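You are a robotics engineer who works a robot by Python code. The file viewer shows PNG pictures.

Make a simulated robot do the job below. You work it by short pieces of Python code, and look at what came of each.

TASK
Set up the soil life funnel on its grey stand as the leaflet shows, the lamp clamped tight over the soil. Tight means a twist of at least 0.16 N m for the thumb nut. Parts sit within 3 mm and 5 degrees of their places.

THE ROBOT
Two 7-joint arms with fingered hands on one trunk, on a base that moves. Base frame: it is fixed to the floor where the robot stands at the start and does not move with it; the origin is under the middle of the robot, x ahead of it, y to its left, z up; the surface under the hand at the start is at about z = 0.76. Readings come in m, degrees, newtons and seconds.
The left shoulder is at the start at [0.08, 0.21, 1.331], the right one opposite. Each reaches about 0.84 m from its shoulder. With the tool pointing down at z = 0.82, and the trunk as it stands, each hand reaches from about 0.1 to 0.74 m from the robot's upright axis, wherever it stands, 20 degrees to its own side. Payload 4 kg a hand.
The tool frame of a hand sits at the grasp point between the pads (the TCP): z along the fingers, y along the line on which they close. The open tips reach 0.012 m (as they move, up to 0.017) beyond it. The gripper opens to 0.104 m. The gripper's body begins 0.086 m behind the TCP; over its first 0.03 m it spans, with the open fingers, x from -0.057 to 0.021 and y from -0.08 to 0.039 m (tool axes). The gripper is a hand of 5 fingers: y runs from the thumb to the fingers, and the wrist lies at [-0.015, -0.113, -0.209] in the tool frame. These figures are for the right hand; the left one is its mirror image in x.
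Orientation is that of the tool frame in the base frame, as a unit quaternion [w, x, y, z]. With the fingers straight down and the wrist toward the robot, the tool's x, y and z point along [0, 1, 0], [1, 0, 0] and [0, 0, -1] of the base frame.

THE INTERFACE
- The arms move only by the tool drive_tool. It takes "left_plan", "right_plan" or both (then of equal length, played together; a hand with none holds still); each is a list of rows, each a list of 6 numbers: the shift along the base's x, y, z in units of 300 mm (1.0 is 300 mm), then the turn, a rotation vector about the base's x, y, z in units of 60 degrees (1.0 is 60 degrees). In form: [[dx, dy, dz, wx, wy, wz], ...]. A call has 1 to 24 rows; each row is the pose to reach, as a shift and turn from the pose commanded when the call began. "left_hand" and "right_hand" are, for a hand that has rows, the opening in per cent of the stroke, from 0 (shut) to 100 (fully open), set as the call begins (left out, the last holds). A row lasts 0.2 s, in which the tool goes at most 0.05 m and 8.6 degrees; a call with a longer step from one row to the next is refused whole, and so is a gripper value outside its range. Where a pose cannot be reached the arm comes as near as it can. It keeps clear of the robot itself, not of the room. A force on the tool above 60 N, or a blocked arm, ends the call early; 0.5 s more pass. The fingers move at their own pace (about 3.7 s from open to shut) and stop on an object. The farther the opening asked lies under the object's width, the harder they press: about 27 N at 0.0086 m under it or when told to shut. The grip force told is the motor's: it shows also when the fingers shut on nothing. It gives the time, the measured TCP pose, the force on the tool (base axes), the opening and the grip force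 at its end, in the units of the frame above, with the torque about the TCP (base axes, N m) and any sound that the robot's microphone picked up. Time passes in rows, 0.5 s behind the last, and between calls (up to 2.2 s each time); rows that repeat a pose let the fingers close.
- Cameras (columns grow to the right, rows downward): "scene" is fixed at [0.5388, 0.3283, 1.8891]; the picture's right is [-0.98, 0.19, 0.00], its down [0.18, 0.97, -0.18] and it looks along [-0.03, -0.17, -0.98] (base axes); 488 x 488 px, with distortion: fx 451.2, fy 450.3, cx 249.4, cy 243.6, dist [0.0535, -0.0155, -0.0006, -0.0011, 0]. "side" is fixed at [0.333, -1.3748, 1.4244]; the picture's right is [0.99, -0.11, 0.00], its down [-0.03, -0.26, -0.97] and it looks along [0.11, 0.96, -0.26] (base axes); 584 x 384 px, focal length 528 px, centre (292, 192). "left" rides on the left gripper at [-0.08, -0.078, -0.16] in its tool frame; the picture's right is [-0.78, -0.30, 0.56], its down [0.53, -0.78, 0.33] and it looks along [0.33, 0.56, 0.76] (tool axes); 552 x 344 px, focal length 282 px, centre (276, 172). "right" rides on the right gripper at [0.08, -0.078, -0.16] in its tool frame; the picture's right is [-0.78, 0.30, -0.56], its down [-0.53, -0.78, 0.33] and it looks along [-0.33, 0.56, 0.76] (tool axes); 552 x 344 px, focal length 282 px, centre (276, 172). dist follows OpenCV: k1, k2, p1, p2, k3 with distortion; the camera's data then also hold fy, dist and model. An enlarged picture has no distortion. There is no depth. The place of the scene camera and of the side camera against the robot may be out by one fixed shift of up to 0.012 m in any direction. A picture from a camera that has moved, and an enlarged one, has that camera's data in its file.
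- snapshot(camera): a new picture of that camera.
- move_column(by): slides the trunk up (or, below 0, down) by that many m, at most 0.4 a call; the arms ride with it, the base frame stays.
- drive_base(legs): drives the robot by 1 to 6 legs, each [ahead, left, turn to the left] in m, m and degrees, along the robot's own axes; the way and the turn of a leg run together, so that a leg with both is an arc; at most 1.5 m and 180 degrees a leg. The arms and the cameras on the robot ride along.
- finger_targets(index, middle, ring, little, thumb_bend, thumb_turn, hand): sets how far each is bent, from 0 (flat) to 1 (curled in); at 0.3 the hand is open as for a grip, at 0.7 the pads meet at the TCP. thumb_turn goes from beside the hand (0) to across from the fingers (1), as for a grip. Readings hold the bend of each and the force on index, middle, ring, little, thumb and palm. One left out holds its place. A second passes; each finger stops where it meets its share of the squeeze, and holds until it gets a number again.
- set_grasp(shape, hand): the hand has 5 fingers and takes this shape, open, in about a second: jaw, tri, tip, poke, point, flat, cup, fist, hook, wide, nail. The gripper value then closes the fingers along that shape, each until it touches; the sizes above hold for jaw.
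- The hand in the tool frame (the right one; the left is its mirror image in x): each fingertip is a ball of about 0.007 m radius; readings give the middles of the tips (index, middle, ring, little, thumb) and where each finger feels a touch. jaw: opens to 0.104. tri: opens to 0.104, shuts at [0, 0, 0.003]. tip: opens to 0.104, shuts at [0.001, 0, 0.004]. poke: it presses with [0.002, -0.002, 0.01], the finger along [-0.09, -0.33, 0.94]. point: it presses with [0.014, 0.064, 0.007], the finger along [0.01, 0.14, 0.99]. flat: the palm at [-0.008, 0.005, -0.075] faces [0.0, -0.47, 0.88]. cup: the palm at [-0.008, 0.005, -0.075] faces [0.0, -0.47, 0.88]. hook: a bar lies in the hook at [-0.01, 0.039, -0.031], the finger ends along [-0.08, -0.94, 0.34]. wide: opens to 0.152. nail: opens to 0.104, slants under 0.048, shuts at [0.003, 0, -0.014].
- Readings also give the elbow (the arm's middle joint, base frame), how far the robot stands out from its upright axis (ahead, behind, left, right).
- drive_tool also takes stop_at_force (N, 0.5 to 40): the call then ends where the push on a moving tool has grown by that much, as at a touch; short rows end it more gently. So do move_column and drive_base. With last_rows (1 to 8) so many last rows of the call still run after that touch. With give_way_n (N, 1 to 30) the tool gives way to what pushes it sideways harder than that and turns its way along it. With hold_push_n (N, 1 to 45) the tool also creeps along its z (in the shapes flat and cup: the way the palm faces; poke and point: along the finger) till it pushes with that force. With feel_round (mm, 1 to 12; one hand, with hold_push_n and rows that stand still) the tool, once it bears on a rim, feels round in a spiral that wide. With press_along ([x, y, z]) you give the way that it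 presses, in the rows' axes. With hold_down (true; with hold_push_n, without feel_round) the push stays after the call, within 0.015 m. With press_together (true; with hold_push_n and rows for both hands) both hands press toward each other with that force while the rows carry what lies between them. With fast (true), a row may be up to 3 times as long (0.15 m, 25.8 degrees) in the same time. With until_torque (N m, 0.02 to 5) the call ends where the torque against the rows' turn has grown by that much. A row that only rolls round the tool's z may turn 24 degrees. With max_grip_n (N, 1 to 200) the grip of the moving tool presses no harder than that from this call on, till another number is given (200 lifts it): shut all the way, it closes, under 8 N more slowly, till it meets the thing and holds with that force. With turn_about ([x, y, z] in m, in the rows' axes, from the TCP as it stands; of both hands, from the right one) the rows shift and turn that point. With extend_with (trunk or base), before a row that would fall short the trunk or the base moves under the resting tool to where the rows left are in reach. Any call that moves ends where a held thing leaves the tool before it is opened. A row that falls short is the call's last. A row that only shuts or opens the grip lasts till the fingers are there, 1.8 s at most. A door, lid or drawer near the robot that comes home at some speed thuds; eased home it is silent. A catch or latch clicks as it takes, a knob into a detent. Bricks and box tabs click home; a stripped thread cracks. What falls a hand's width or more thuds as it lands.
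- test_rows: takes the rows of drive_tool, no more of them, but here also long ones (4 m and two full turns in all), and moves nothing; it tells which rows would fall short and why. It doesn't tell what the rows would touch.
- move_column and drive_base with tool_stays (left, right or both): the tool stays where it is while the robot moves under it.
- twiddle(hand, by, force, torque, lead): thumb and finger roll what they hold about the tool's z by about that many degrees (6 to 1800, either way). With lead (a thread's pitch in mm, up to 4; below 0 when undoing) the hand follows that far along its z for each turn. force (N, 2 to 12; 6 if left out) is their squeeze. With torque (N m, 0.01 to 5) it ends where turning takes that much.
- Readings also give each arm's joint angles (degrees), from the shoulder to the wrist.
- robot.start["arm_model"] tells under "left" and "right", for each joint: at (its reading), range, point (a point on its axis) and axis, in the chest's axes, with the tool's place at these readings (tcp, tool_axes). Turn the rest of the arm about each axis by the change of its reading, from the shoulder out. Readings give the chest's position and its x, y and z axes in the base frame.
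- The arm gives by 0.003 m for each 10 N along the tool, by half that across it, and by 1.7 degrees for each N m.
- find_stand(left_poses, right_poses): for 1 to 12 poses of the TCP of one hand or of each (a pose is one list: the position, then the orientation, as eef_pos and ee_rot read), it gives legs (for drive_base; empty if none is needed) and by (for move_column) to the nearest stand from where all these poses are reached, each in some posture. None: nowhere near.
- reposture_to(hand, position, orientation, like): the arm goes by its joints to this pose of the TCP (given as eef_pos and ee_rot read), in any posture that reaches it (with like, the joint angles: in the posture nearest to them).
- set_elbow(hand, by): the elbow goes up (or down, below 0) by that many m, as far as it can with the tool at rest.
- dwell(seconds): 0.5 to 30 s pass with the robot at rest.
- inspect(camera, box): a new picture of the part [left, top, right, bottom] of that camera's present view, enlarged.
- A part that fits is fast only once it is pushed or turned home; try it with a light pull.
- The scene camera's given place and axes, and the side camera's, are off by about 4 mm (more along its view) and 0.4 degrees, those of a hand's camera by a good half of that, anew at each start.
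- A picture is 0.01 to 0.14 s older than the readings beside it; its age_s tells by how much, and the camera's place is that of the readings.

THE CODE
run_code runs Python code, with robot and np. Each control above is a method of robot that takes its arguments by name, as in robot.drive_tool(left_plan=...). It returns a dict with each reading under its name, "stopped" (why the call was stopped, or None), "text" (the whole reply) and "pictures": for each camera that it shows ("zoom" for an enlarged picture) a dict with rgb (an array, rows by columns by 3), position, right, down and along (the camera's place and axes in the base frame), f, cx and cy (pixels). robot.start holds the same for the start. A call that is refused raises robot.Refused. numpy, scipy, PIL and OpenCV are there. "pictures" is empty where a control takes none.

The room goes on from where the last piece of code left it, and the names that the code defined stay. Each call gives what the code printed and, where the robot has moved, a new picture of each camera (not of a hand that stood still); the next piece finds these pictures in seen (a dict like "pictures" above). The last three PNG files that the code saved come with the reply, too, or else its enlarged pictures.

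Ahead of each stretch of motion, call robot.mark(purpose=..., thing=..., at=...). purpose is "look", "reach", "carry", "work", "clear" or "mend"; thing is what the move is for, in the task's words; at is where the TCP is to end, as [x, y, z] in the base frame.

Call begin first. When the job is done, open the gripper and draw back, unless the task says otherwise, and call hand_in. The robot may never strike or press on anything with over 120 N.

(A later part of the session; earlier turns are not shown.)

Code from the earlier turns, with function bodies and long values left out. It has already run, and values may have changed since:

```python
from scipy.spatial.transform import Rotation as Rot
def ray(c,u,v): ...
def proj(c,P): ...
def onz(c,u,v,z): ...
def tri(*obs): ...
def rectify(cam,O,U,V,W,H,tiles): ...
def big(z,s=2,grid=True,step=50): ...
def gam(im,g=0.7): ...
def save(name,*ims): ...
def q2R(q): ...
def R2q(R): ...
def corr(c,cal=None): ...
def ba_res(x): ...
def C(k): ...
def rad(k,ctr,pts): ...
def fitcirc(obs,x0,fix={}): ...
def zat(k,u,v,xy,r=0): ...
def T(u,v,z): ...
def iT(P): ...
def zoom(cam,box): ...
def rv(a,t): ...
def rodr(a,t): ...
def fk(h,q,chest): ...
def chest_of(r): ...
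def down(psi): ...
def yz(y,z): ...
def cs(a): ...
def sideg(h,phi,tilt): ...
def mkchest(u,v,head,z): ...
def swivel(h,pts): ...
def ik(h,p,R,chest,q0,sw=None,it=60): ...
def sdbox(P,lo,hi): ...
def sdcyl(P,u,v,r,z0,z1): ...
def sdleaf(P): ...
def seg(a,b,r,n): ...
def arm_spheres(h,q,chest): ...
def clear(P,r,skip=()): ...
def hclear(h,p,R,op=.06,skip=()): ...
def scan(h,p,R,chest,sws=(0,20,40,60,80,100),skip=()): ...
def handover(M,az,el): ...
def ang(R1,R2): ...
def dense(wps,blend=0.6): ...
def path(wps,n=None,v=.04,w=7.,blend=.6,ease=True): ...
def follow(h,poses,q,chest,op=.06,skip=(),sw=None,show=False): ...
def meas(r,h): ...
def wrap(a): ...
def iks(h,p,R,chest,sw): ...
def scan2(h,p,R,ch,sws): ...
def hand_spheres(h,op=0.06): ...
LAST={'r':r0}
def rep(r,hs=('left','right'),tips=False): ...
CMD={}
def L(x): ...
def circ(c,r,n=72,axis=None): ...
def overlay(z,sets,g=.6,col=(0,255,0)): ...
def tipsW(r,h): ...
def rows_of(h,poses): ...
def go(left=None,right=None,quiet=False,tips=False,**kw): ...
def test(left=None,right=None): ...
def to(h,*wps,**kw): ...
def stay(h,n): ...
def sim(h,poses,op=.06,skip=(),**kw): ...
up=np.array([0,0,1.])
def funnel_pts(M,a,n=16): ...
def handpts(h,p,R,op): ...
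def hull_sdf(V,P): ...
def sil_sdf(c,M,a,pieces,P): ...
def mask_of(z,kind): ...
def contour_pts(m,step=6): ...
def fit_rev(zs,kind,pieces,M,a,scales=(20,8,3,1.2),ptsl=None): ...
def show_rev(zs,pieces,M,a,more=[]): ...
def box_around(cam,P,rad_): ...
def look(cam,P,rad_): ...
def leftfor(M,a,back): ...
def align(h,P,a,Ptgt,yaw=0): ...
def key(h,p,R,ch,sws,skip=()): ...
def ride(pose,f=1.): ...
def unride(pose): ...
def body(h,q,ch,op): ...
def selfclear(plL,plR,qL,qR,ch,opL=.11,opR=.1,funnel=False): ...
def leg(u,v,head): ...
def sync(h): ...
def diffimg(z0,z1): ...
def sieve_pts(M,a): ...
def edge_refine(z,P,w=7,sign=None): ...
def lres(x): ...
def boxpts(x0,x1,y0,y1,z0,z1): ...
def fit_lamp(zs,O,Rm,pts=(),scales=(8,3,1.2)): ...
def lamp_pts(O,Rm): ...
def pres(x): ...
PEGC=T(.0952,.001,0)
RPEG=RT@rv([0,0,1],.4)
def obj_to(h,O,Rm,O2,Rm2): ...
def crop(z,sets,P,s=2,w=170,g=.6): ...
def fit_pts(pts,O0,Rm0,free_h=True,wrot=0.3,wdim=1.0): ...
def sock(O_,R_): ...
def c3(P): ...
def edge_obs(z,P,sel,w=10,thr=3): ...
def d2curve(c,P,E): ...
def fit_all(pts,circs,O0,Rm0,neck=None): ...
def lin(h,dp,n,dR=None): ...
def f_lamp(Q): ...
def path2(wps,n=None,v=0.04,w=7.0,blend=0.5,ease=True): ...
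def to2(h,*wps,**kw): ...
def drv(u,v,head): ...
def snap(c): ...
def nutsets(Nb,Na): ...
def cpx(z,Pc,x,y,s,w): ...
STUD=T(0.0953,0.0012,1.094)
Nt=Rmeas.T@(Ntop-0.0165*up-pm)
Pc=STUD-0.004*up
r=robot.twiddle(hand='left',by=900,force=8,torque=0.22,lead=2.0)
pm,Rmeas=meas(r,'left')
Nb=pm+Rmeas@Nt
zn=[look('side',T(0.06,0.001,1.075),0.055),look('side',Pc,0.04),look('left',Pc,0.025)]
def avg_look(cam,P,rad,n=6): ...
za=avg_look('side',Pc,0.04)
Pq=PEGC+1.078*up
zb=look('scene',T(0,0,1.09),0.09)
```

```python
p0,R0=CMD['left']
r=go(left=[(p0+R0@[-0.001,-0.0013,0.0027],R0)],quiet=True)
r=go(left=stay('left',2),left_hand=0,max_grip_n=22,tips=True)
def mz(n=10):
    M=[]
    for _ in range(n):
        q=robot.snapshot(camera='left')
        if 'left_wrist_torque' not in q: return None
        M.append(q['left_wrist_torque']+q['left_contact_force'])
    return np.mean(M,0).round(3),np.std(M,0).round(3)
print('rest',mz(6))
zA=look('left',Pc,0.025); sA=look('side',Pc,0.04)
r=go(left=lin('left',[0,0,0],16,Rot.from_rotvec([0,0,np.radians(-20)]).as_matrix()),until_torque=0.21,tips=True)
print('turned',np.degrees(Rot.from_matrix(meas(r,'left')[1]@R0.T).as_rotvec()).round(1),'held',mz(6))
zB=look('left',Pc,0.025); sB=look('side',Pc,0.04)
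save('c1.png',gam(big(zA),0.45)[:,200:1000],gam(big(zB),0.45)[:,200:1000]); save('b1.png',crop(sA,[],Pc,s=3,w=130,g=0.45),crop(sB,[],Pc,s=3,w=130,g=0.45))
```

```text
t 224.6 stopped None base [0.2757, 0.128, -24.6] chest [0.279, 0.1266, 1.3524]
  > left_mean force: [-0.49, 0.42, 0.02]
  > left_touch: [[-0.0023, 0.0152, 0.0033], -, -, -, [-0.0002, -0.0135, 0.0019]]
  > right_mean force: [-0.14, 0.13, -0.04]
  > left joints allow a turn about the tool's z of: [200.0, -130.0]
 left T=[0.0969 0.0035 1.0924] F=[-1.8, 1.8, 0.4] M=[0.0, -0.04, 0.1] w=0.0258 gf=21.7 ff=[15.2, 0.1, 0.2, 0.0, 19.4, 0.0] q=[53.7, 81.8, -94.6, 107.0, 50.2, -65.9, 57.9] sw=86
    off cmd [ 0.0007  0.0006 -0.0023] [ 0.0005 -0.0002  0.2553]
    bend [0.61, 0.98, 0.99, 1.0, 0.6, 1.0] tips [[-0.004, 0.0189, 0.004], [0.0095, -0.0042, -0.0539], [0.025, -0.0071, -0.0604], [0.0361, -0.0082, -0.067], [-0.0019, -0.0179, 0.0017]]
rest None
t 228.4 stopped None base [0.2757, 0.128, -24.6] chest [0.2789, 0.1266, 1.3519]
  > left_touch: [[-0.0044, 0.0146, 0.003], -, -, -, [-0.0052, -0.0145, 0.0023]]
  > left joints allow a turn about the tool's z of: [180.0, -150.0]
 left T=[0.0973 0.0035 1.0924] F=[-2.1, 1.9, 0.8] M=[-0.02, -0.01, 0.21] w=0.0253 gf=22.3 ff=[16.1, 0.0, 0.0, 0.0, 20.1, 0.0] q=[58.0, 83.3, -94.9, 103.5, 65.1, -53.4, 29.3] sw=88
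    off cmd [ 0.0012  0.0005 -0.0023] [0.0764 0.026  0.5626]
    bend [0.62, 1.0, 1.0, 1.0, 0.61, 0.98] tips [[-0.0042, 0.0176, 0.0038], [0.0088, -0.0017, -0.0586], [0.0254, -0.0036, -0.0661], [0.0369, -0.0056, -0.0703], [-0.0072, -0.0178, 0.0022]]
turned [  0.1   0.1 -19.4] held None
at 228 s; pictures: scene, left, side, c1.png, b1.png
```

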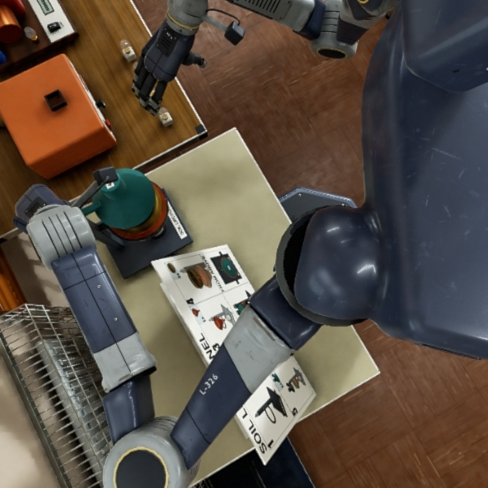

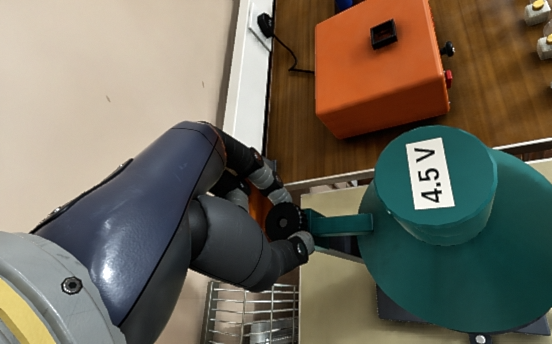

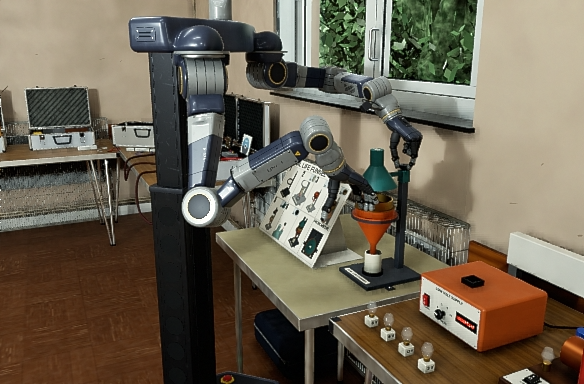

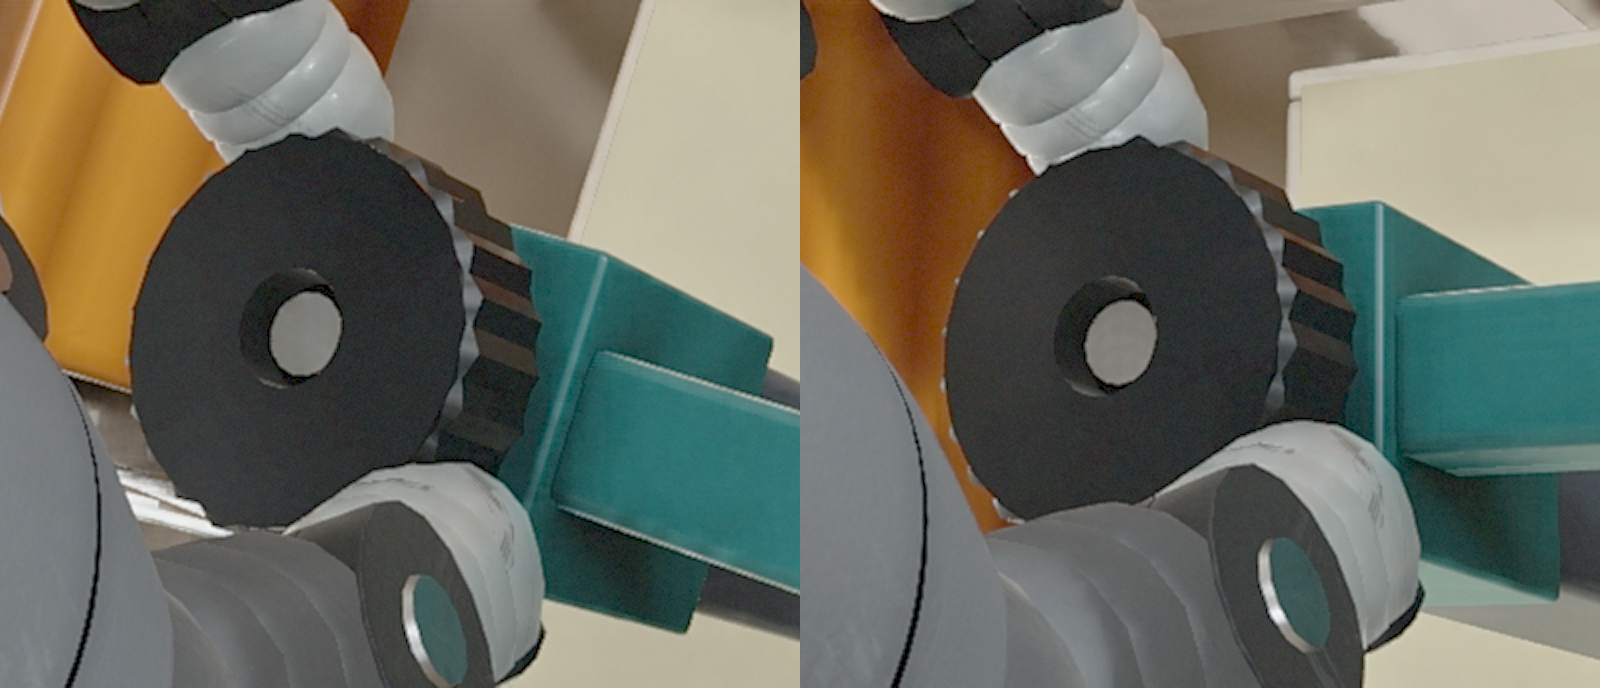

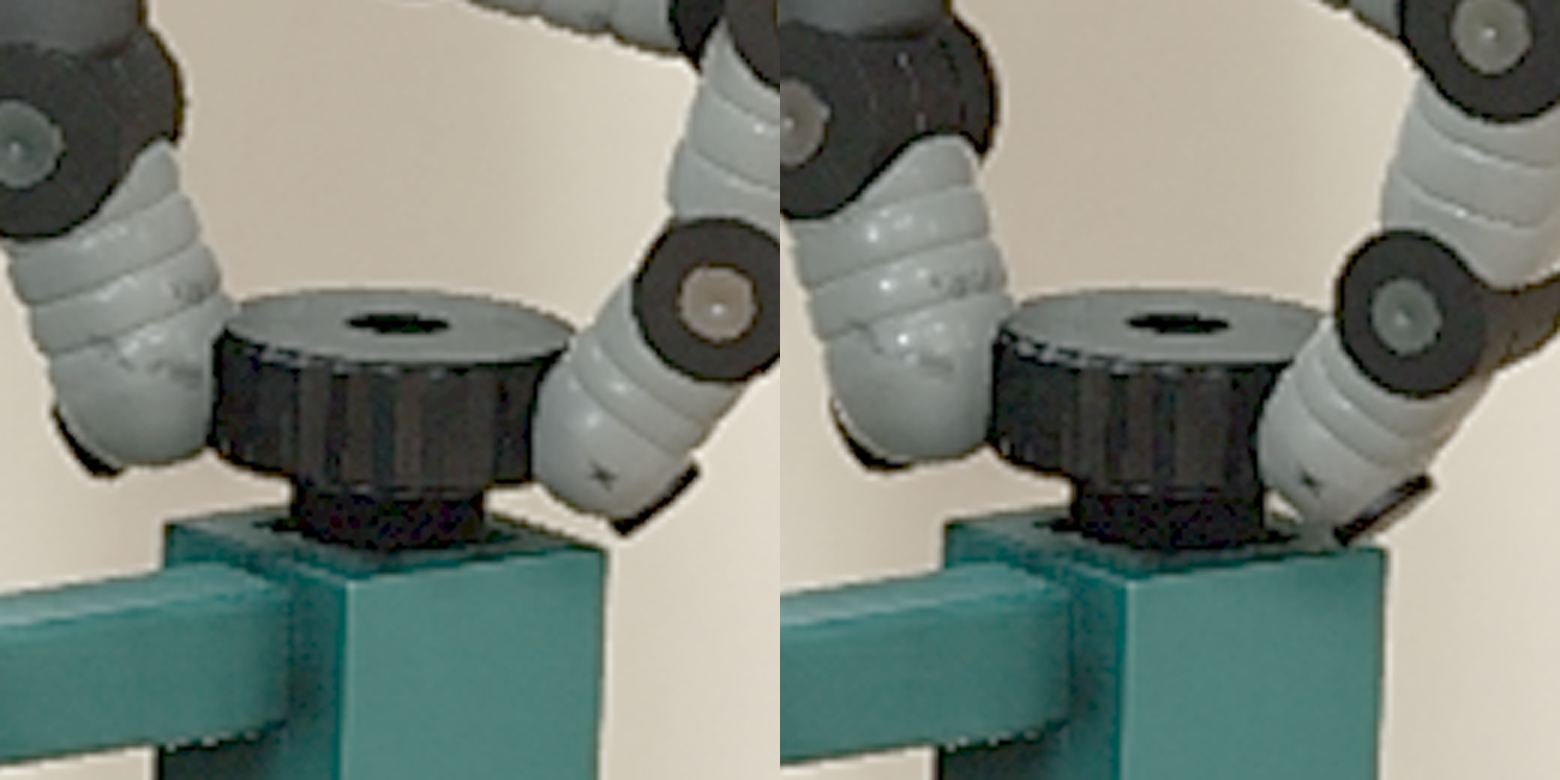

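```python
p0,R0=CMD['left']; tgt=T(0.02,0.12,1.27)
pl=stay('left',3)+to2('left',(p0+0.085*up,R0),(tgt,down(-50)))
sim('left',pl,op=0.06,skip=('post',)); test(left=pl)
hc=min([hclear('left',p,R,op=0.06,skip=('post',)) for p,R in pl],key=lambda x:x[1]); print(hc)
if hc[1]>0.015:
    robot.mark(purpose='clear',thing='thumb nut',at=L(tgt))
    r=go(left=pl,left_hand=55)
    zf=[look('scene',T(0.02,0,1.0),0.14),look('side',T(0.03,0,0.96),0.2),look('side',Pc,0.04)]
    save('a1.png',overlay(zf[0],[lamp_pts(PEGC+1.045*up,RPEG)])); save('b1.png',gam(big(zf[1]))[:,250:900],crop(zf[2],[],Pc,s=3,w=128,g=0.45))
```

```text
left n=11 q=[80, 106, -60, 127, 94, -77, 48] sw=92 err=0.0001 dq=6 arm=('lamp', 0.138) hand=('lamp', 0.04) minq2=83 minq6=53 elbow=[0.0163 0.5063 1.4232]
['every row is in reach']
('lamp', 0.04)
t 232.1 stopped None base [0.2758, 0.1279, -24.7] chest [0.2784, 0.1267, 1.3512]
  > left joints allow a turn about the tool's z of: [130.0, 0.0]
 left T=[0.0215 0.1194 1.2688] F=[-0.5, 0.4, 0.3] M=[-0.01, -0.01, 0.04] w=0.0579 gf=0.1 ff=[0.0, 0.0, 0.1, 0.1, 0.0, 0.0] q=[78.1, 102.5, -58.4, 127.6, 91.7, -81.3, 48.6] sw=88
    off cmd [ 0.0015 -0.0006 -0.0012] [-0.0698 -0.2465 -0.0903]
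at 232 s; pictures: scene, left, side, a1.png, b1.png
```

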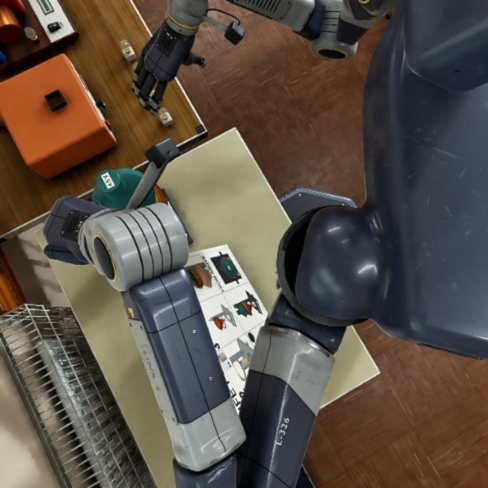

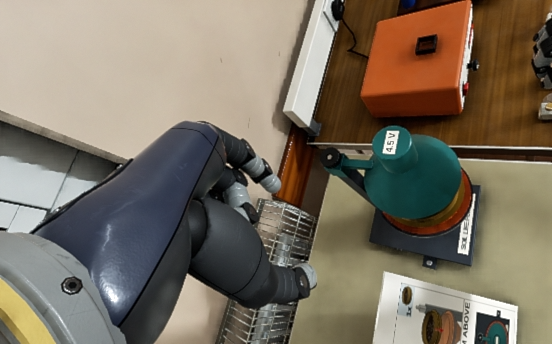

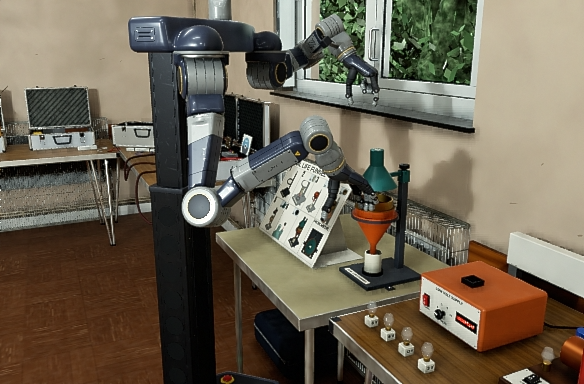

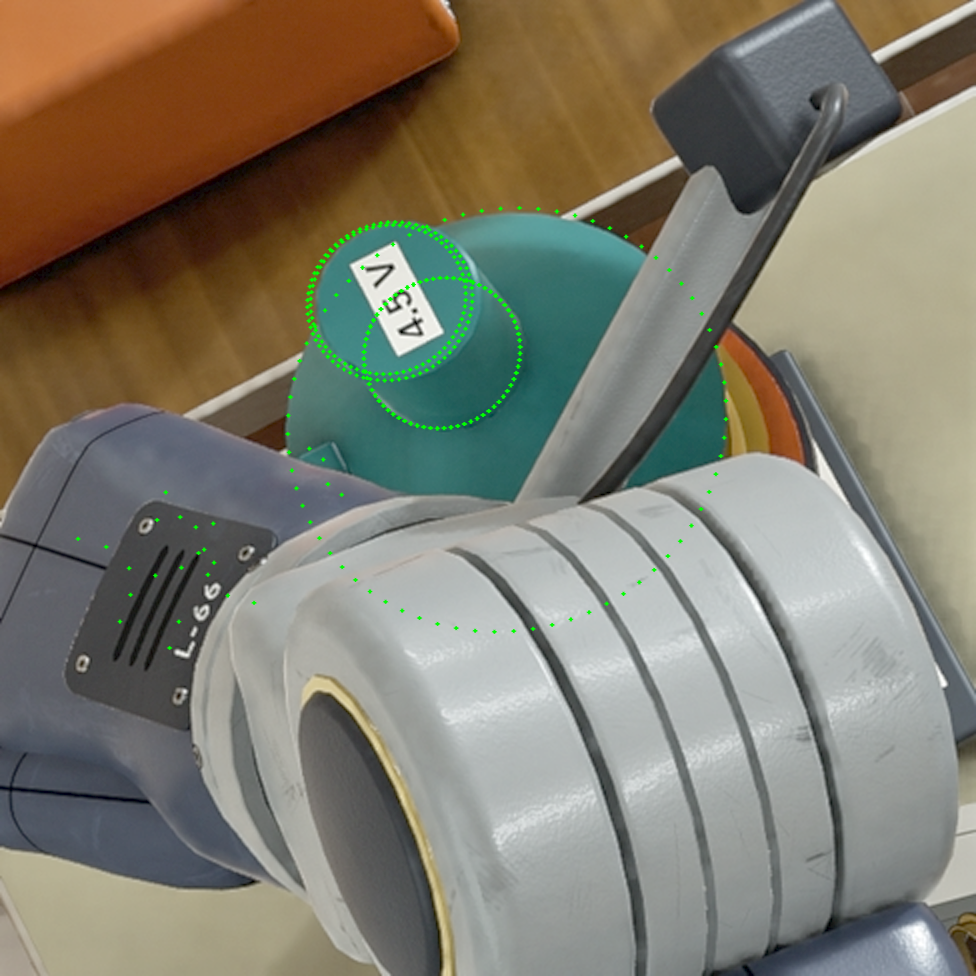

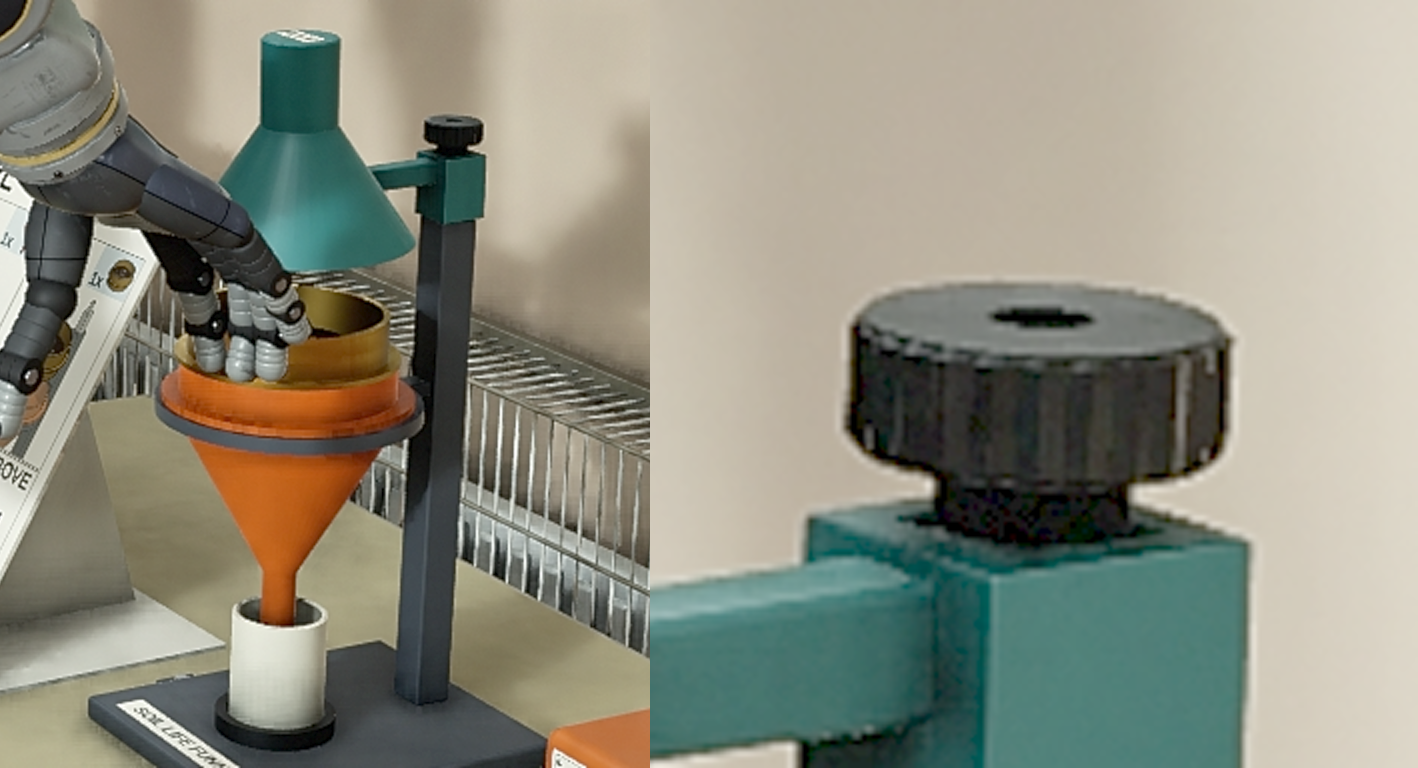

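```python
print('left',hclear('left',*meas(r,'left'),op=0.06),'right',hclear('right',*meas(r,'right'),op=0.14))
z1=zoom('left',[300,110,552,344]); z2=zoom('right',[100,0,380,175]); z3=look('side',T(0,0,0.89),0.13)
sets=[circ(T(0,0,1.0045),0.06,n=36),circ(T(0,0,0.838),0.028,n=18),np.array([T(0,0,z) for z in np.arange(0.78,1.05,0.01)])]
save('a1.png',gam(big(z1))); save('b1.png',gam(big(z2))); save('c1.png',overlay(z3,sets[2:]))
```

```text
left ('lamp', 0.13) right ('lamp', 0.108)
at 232 s; pictures: a1.png, b1.png, c1.png
```

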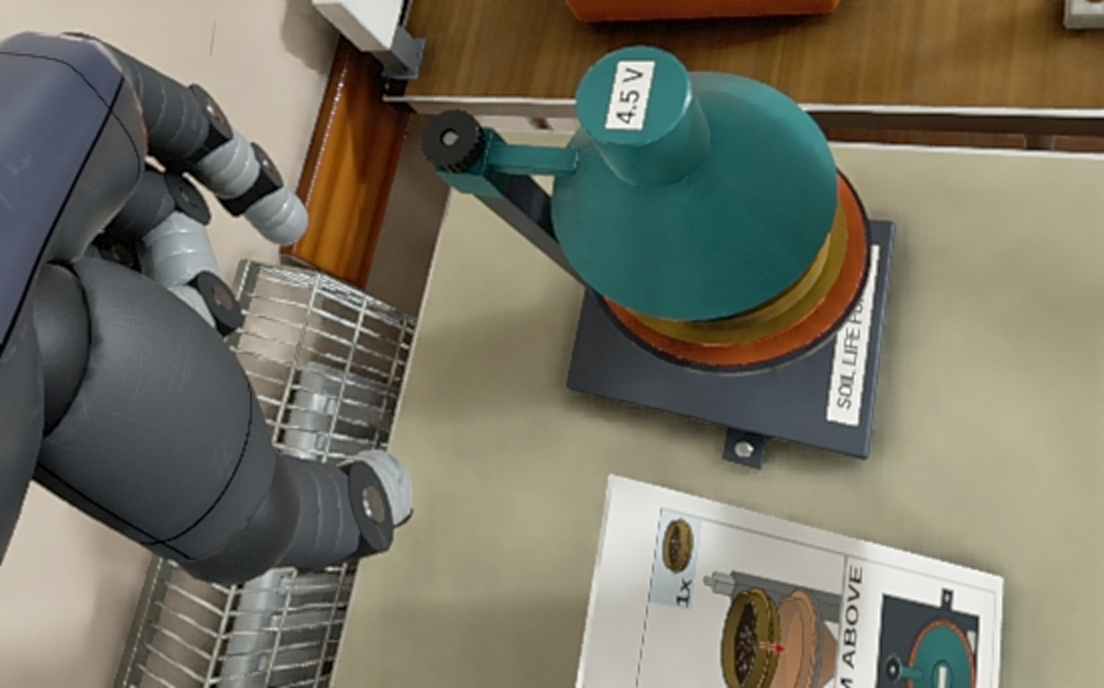

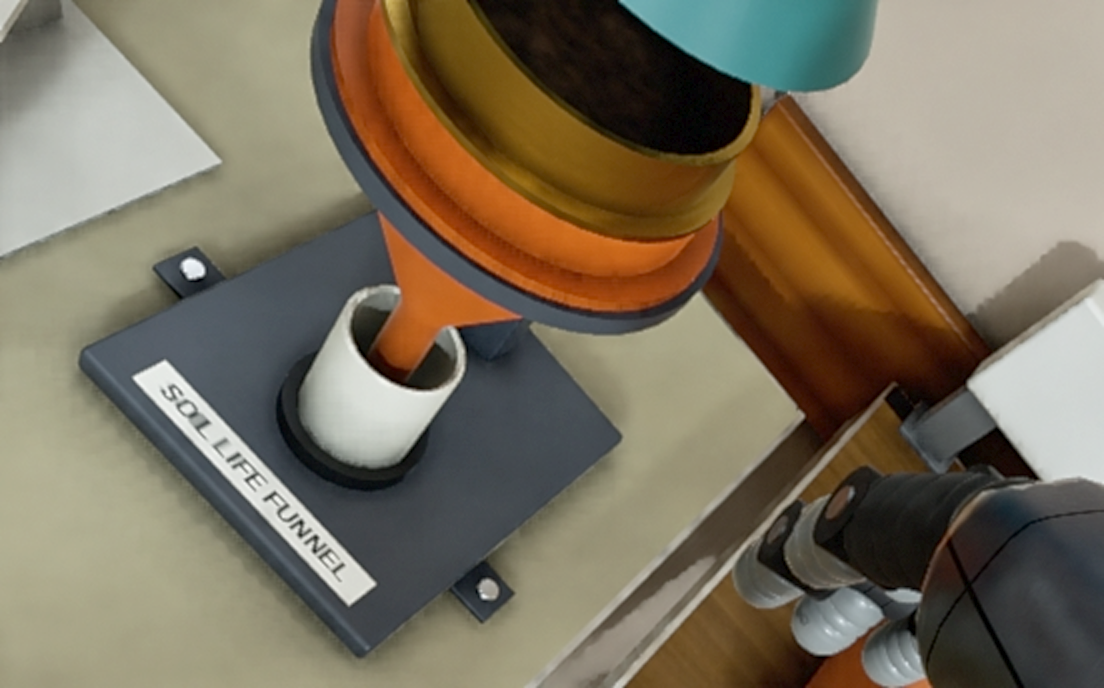

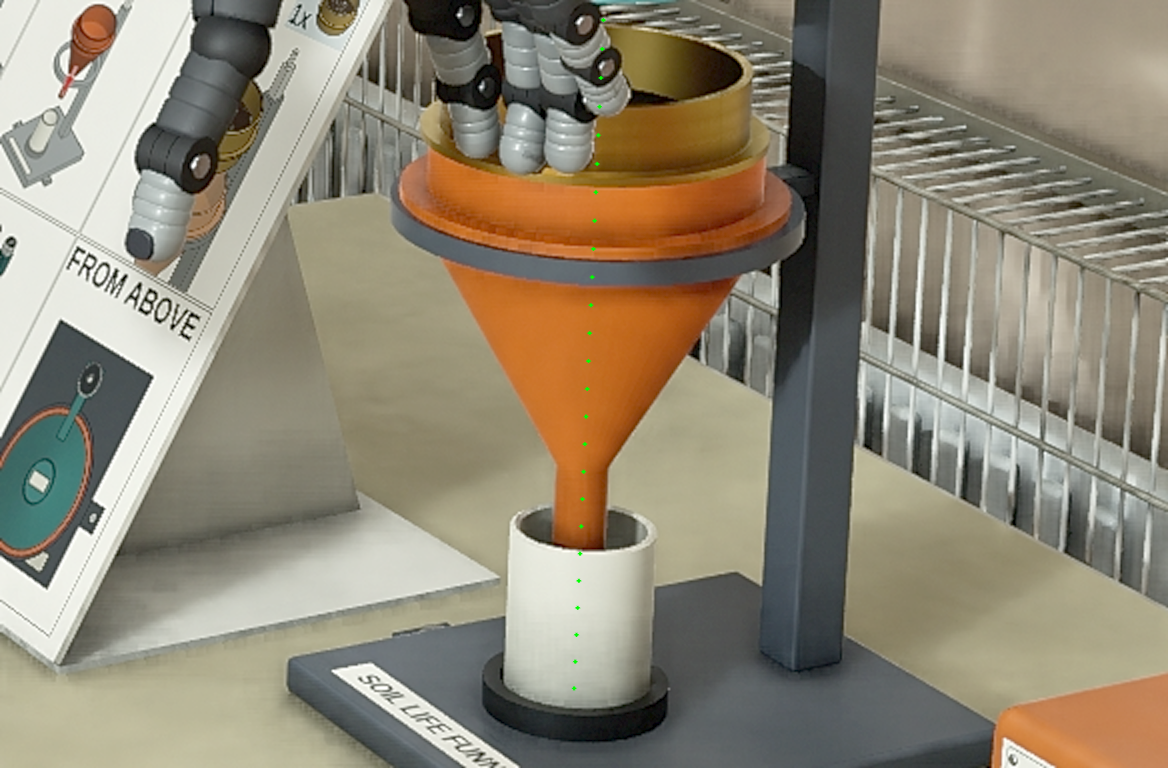

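Request:
hand_in()

```text
Handed in.
```

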